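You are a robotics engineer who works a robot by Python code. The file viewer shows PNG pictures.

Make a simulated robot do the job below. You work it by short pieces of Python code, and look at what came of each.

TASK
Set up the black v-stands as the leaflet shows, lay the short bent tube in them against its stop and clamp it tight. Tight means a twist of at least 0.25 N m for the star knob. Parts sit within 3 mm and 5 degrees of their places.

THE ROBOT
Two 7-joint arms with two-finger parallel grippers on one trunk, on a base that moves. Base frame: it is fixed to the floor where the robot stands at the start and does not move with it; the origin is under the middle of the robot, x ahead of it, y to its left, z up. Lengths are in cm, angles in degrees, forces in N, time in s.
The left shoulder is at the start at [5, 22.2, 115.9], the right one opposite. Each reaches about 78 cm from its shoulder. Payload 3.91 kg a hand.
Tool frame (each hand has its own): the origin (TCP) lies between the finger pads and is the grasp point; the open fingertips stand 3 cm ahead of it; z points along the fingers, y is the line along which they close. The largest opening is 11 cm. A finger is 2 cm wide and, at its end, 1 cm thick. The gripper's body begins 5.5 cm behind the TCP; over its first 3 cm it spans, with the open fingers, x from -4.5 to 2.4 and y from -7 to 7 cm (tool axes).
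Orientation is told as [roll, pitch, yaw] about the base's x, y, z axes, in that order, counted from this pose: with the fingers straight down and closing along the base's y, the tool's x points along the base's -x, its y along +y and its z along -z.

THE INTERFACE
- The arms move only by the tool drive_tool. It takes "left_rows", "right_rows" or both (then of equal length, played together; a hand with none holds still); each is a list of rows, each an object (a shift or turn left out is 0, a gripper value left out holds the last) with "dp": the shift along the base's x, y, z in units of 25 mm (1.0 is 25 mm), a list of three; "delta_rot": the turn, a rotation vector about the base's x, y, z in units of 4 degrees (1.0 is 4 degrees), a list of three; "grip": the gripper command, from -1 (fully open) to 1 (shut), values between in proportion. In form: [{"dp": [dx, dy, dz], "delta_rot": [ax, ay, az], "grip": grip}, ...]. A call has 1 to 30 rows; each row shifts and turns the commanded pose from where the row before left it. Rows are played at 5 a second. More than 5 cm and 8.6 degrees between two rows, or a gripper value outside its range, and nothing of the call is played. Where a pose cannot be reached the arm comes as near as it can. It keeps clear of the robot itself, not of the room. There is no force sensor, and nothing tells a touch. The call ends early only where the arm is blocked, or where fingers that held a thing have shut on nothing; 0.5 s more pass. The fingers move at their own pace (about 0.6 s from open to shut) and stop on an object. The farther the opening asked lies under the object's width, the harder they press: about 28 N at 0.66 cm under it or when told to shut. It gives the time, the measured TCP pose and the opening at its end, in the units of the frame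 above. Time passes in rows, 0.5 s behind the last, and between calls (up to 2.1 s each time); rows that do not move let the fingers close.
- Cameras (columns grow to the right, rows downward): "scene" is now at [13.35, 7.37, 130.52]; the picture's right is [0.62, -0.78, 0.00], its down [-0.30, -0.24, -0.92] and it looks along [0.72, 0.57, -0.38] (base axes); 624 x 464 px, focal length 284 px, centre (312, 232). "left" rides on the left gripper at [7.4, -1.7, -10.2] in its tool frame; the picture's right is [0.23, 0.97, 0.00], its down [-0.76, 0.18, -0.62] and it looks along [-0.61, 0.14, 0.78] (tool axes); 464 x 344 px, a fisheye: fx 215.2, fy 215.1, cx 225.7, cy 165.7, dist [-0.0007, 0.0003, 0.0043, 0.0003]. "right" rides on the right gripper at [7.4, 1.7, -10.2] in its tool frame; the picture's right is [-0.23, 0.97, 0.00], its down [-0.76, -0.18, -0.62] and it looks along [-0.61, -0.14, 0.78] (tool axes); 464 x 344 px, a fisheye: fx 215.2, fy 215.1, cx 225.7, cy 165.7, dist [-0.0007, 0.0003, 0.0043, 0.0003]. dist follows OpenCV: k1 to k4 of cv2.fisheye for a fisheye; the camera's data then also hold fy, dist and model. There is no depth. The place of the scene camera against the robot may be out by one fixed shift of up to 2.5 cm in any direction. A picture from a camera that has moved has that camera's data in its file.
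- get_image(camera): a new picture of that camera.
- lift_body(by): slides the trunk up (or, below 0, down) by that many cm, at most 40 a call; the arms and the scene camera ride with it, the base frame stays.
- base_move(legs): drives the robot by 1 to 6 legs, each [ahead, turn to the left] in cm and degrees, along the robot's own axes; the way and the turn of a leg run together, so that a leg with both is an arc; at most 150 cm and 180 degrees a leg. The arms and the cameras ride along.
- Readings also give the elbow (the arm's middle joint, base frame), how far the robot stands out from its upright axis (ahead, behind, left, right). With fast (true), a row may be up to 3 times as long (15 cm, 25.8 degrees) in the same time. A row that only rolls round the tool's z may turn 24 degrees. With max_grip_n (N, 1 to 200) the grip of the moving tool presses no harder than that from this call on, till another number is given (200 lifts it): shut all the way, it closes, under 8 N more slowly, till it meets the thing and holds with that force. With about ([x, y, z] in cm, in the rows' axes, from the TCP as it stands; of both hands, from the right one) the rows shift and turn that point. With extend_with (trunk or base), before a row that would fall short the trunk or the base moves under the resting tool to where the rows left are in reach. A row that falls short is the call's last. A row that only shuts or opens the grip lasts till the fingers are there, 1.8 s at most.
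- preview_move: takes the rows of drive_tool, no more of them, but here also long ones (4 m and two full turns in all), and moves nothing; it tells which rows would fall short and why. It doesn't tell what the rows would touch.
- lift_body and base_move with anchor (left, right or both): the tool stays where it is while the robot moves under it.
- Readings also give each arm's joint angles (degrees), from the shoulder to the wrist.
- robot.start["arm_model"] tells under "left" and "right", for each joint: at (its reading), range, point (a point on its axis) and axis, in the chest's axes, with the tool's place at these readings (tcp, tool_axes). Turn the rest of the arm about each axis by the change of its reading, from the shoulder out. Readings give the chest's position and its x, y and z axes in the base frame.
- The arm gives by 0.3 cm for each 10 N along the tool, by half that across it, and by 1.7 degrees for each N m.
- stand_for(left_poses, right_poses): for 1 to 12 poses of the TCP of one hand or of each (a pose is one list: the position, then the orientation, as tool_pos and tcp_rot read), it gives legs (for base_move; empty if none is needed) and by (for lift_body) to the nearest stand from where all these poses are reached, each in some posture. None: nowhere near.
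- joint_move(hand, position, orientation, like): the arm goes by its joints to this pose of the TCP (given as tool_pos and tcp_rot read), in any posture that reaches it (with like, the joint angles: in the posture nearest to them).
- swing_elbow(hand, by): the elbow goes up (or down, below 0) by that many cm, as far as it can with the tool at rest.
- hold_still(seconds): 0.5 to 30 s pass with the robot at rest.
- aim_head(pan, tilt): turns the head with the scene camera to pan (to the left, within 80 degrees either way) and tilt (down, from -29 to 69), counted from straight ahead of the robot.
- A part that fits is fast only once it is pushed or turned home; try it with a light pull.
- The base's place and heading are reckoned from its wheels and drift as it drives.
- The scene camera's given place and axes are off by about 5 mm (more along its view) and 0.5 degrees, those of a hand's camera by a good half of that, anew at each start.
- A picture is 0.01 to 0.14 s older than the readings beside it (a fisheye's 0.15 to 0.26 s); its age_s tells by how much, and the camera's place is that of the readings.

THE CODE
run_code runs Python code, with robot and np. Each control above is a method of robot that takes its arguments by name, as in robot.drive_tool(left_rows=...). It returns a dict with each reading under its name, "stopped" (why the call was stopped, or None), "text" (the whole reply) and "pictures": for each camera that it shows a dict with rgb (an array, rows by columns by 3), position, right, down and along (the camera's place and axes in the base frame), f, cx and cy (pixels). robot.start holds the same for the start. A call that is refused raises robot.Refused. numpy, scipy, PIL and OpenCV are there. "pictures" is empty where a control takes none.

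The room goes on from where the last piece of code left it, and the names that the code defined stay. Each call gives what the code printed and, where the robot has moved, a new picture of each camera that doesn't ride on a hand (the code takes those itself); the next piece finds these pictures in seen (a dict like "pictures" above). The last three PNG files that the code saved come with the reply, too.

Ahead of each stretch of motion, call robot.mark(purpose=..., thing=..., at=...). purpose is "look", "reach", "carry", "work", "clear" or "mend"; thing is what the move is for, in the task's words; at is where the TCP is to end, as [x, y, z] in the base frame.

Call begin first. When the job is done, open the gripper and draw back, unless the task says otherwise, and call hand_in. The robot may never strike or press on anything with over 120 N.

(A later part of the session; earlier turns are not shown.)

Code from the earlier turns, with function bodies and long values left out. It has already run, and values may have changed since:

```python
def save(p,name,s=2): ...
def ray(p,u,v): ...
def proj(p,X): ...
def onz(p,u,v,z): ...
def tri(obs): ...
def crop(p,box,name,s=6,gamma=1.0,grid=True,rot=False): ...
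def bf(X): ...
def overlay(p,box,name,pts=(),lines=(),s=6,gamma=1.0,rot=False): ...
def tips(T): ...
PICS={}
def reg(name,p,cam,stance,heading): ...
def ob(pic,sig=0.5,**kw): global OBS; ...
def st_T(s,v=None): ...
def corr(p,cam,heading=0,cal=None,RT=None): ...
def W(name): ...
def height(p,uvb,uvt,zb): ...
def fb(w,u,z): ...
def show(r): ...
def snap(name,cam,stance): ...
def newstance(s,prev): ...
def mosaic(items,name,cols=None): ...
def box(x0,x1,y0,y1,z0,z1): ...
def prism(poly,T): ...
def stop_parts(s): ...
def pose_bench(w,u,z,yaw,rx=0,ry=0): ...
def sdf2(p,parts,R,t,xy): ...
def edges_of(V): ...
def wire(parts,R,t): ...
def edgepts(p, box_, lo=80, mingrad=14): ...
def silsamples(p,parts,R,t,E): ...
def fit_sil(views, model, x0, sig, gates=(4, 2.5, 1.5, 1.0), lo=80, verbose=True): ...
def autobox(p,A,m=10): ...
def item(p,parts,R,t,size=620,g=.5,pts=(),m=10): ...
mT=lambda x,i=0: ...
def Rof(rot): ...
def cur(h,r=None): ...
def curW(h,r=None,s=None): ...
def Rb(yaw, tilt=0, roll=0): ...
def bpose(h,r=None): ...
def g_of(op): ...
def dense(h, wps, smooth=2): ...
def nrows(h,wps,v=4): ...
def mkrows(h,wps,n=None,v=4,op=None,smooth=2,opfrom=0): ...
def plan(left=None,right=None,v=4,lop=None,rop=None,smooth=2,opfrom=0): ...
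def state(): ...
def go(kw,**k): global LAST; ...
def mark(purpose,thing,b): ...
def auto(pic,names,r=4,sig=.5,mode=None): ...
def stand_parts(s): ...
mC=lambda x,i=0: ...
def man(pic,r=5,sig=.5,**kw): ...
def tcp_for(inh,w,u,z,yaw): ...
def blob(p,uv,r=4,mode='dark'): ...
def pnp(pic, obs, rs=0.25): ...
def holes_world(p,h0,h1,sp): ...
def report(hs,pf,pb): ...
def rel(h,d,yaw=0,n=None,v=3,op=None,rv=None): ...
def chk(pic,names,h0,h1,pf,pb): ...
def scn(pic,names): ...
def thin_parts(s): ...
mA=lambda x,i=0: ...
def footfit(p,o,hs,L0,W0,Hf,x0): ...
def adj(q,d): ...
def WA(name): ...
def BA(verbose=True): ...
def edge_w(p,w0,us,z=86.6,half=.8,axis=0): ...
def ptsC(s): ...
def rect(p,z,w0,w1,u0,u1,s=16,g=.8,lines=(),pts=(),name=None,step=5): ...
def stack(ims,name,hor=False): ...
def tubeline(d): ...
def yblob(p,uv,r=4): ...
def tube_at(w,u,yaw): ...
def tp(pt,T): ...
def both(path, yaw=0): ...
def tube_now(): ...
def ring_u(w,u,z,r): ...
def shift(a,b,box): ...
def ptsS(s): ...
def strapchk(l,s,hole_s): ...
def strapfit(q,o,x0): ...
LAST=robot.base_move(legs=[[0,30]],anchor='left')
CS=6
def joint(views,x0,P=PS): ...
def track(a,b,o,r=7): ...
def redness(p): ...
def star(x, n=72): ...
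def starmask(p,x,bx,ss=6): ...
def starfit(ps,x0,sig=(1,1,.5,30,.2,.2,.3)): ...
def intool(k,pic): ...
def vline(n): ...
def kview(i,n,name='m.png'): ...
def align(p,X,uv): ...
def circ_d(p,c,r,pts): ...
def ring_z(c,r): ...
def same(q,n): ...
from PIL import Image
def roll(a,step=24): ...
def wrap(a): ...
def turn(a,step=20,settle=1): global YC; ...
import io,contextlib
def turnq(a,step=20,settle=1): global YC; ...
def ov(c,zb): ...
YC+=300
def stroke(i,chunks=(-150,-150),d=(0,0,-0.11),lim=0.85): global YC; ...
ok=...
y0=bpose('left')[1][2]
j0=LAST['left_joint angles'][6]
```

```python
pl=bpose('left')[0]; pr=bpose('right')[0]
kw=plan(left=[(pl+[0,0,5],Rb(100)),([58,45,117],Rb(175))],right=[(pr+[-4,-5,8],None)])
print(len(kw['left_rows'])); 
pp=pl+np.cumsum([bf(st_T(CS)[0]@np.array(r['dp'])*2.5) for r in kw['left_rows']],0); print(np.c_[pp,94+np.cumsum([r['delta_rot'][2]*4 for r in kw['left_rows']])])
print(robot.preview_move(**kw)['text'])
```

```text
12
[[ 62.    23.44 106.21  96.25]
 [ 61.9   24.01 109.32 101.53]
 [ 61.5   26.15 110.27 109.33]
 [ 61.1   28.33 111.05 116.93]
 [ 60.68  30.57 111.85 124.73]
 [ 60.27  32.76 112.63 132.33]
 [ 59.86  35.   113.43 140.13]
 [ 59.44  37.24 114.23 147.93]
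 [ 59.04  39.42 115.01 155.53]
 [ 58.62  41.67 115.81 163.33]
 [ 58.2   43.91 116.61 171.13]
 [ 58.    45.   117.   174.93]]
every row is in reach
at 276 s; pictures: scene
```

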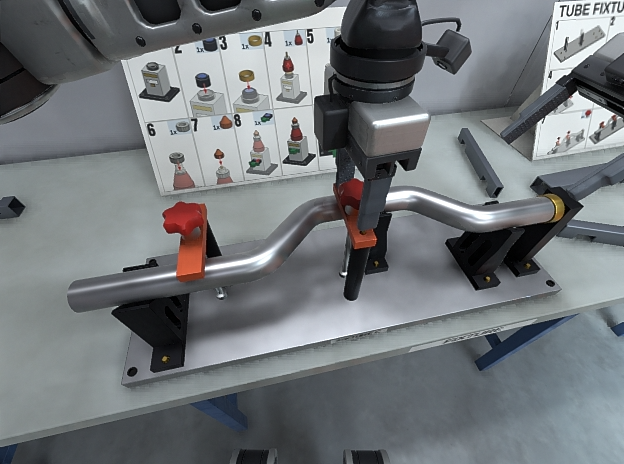

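```python
kw=plan(left=[(pl+[0,0,5],Rb(100)),([61,46,116],Rb(165))],right=[(pr+[-4,-5,8],None)])
print(robot.preview_move(**kw)['text'])
mark('clear','star knob',[61,46,116])
for a in kw: kw[a]+=[{},{}]
go(kw)
snap('L100','left',6);snap('S100','scene',6);snap('R100','right',6)
for nm,box in dict(plateL=(120,362,150,392),plateR=(535,272,565,296),tubeL=(62,272,112,318),tubeR=(520,190,575,230),strap1=(172,255,215,285),strap2=(348,225,380,252),standL=(140,335,195,378),standR=(455,255,505,295),bend=(250,200,330,270)).items():
    print(nm,shift('S70','S100',box),shift('S87','S100',box))
print('knob0',shift('S87','S100',(158,198,205,240)))
Image.fromarray(PICS['S100']['p']['rgb']).resize((1560,1160),Image.BICUBIC).save('a.png')
mosaic([(W('S100'),(505,175,595,285),7,.7),(W('S100'),(320,165,400,280),7,.7),(W('S100'),(150,190,230,290),7,.7)],'b.png')
M=Image.new('RGB',(928,344)); M.paste(Image.fromarray(PICS['L100']['p']['rgb']),(0,0)); M.paste(Image.fromarray(PICS['R100']['p']['rgb']),(464,0)); M.resize((1856,688),Image.BICUBIC).save('c.png')
```

```text
every row is in reach
left [ 61.01  46.05 115.8 ] [ -0.1   -0.1  164.97] open 6.01 q [116.9, 47.7, -79.8, 119.2, 121.6, -106.2, -105.3] elbow [ 58.93  73.43 125.9 ]
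right [ 57.34  -5.14 114.63] [  0.2  -39.9   90.27] open 10.01 q [113.3, 73.9, -93.9, 86.2, -43.3, 103.9, 103.0] elbow [ 30.18 -15.54 119.79]
chest [ 26.68  36.46 115.74] heading -12.0 t 278.9 out [46.2, 29.3, 49.2, 55.7] stopped None
["left joints allow a turn about the tool's z of: [70.0, -300.0]", "right joints allow a turn about the tool's z of: [70.0, -280.0]"]
plateL (array([ 0.  , -0.11]), 0.884) (array([0.06, 0.15]), 0.879)
plateR (array([ 0.31, -0.1 ]), 0.979) (array([-0.05,  0.1 ]), 0.975)
tubeL (array([  2.65, -13.51]), 0.729) (array([ 0.43, -0.72]), 0.532)
tubeR (array([ 0.27, -0.11]), 0.917) (array([-0.19,  0.22]), 0.917)
strap1 (array([ 0.25, -0.17]), 0.818) (array([0.32, 0.2 ]), 0.846)
strap2 (array([ 0.17, -0.1 ]), 0.991) (array([-0.14,  0.34]), 0.988)
standL (array([-0.11,  0.05]), 0.959) (array([-0.07,  0.25]), 0.955)
standR (array([ 0.03, -0.13]), 0.983) (array([-0.26,  0.17]), 0.984)
bend (array([ 0.3 , -0.42]), 0.982) (array([ 0.29, -0.01]), 0.987)
knob0 (array([-0.02,  0.26]), 0.979)
at 279 s; pictures: scene, a.png, b.png, c.png
```

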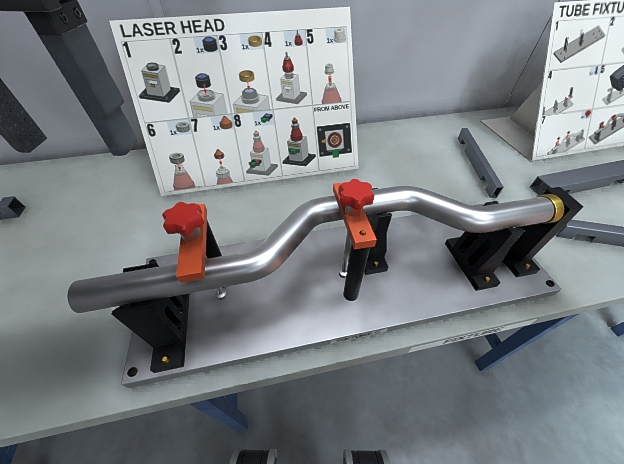

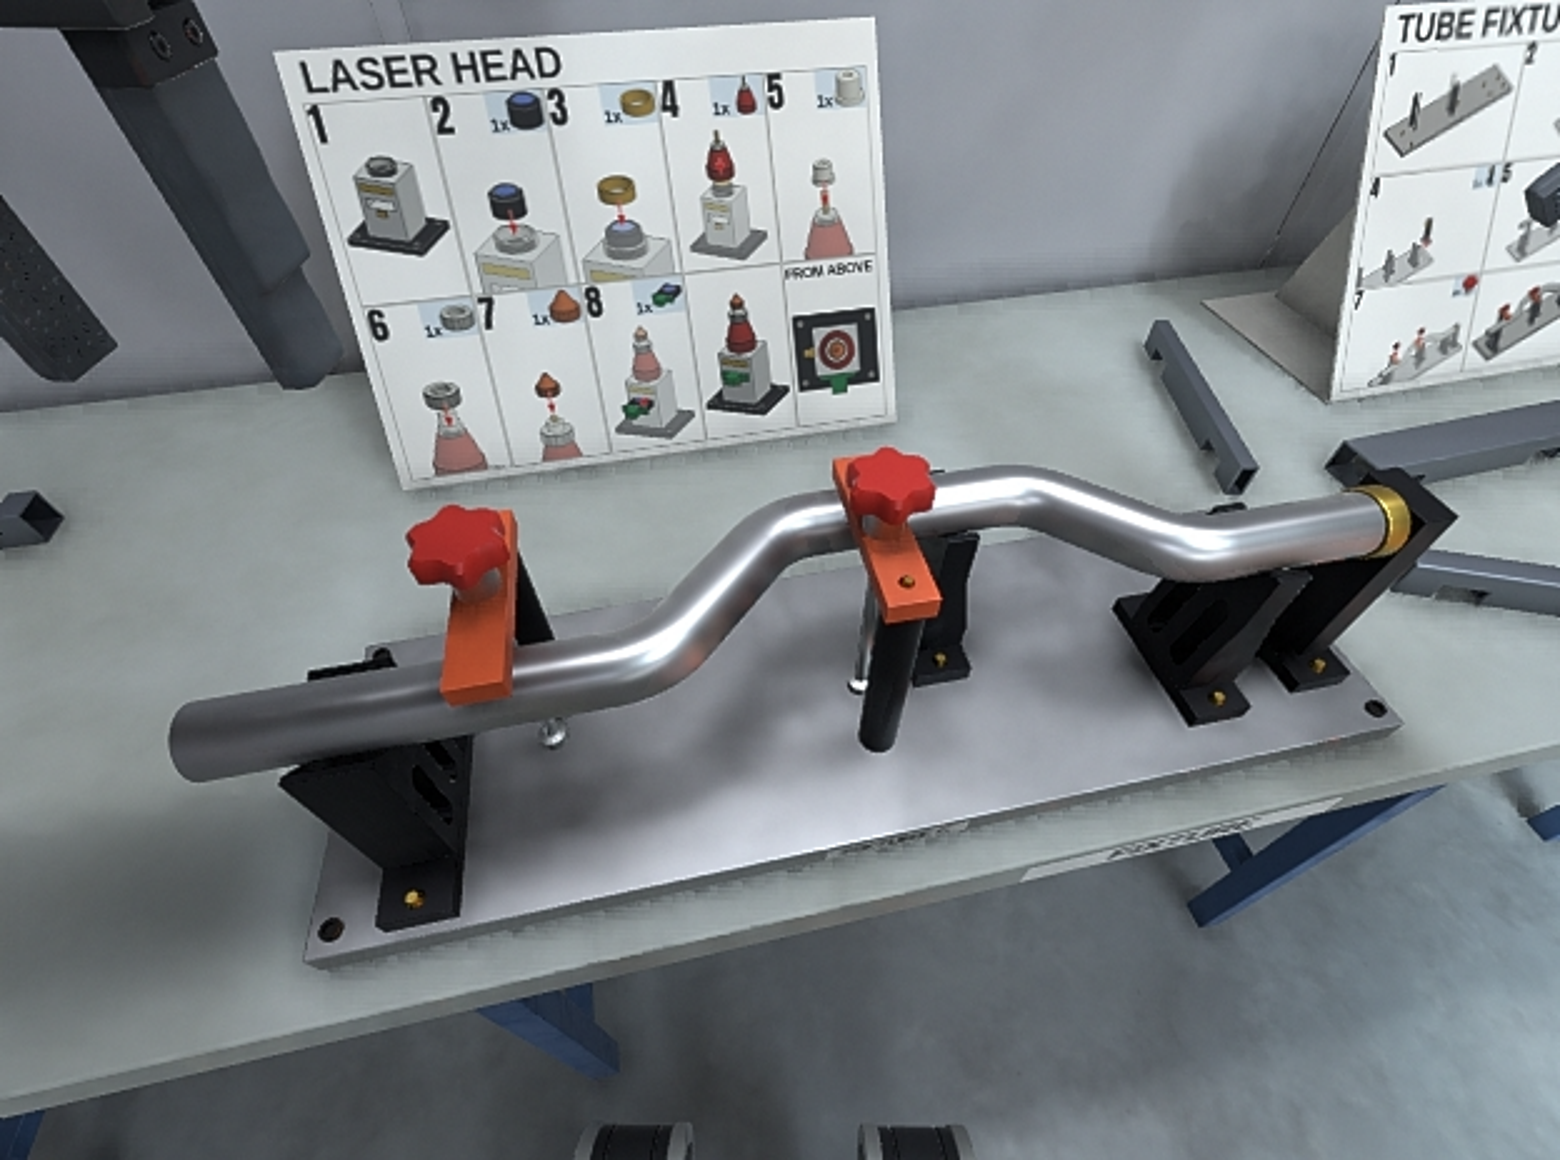

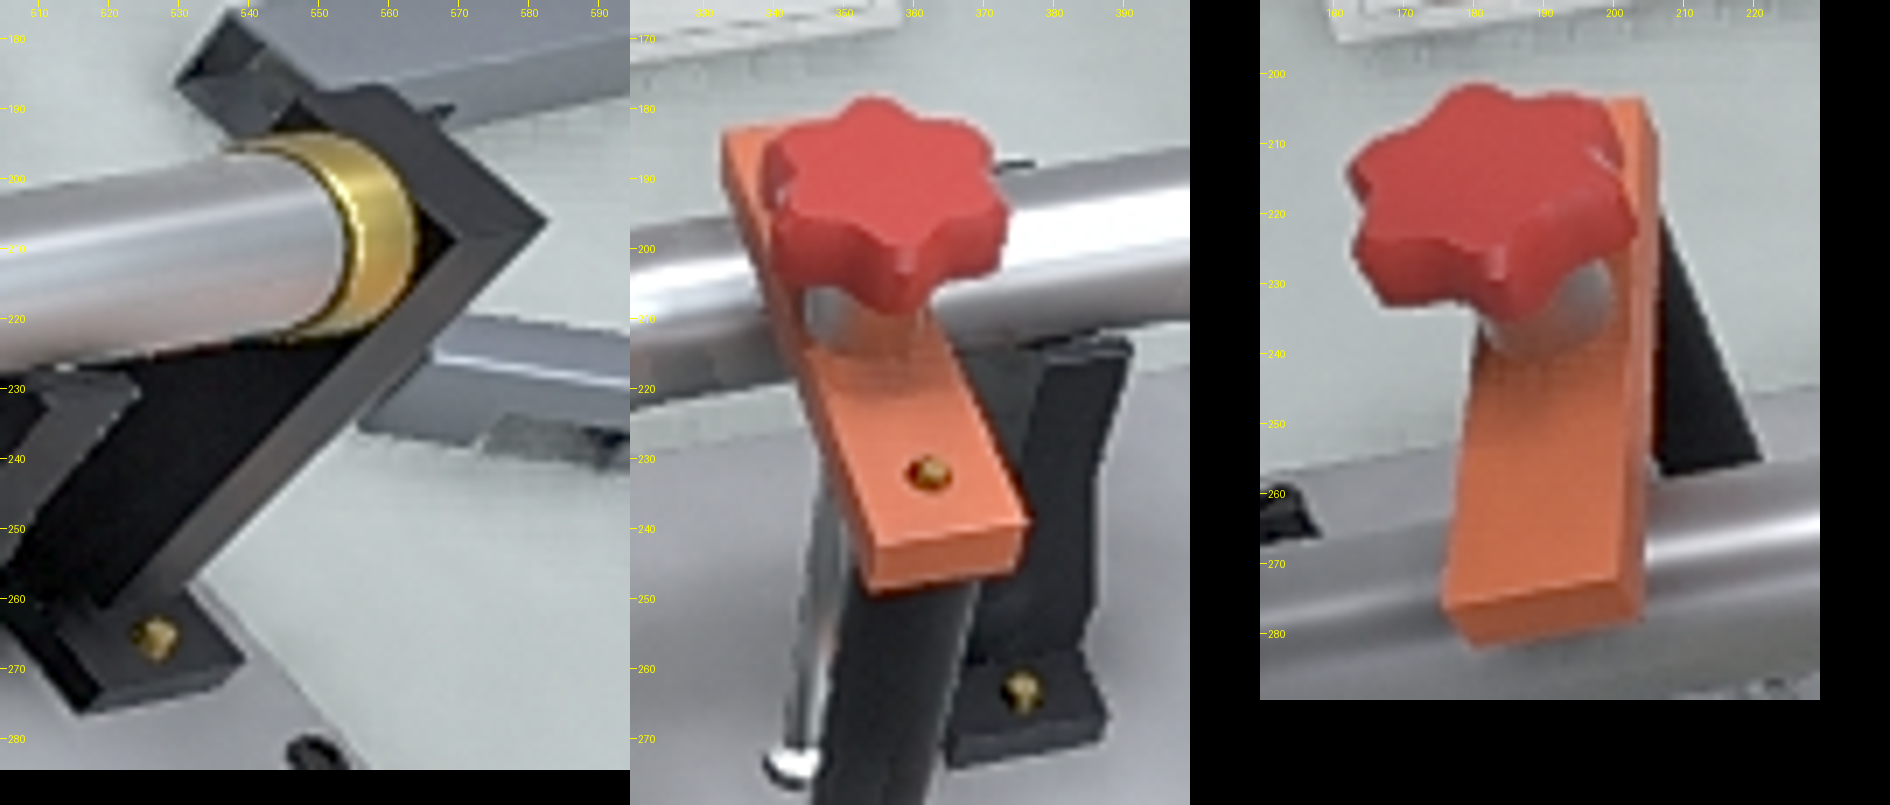

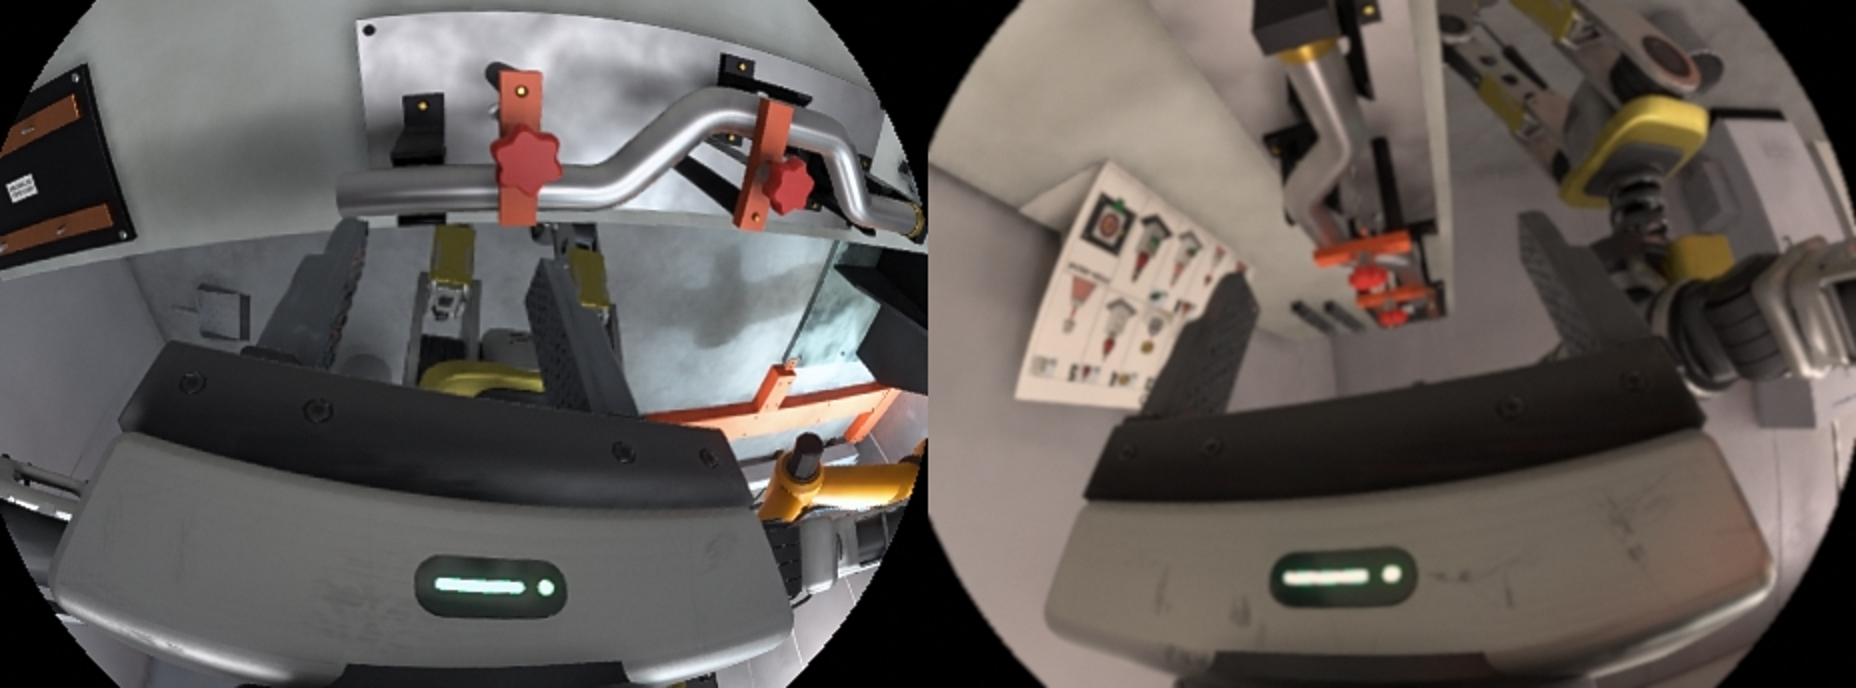

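```python
mosaic([(W('S70'),(58,262,128,325),8,.8),(W('S100'),(58,262,128,325),8,.8),(W('R100'),(160,5,225,65),8,.7)],'c.png')
```

```text
at 279 s; pictures: c.png
```

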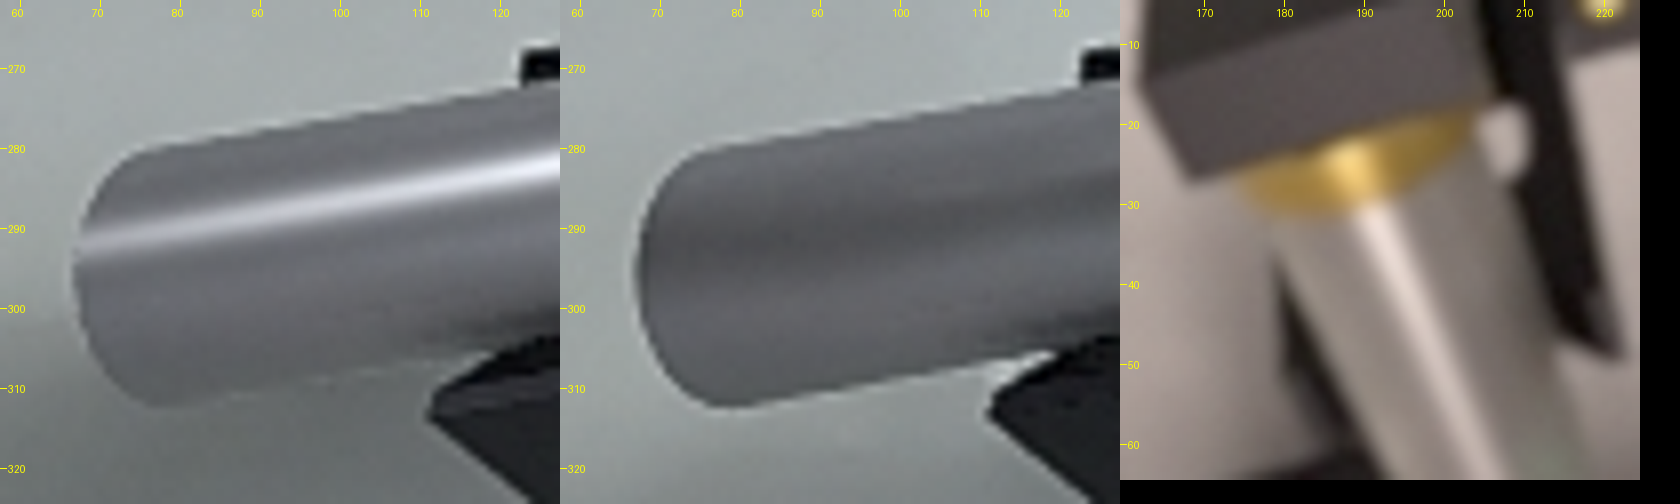

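Request:
hand_in()

```text
Handed in.
```

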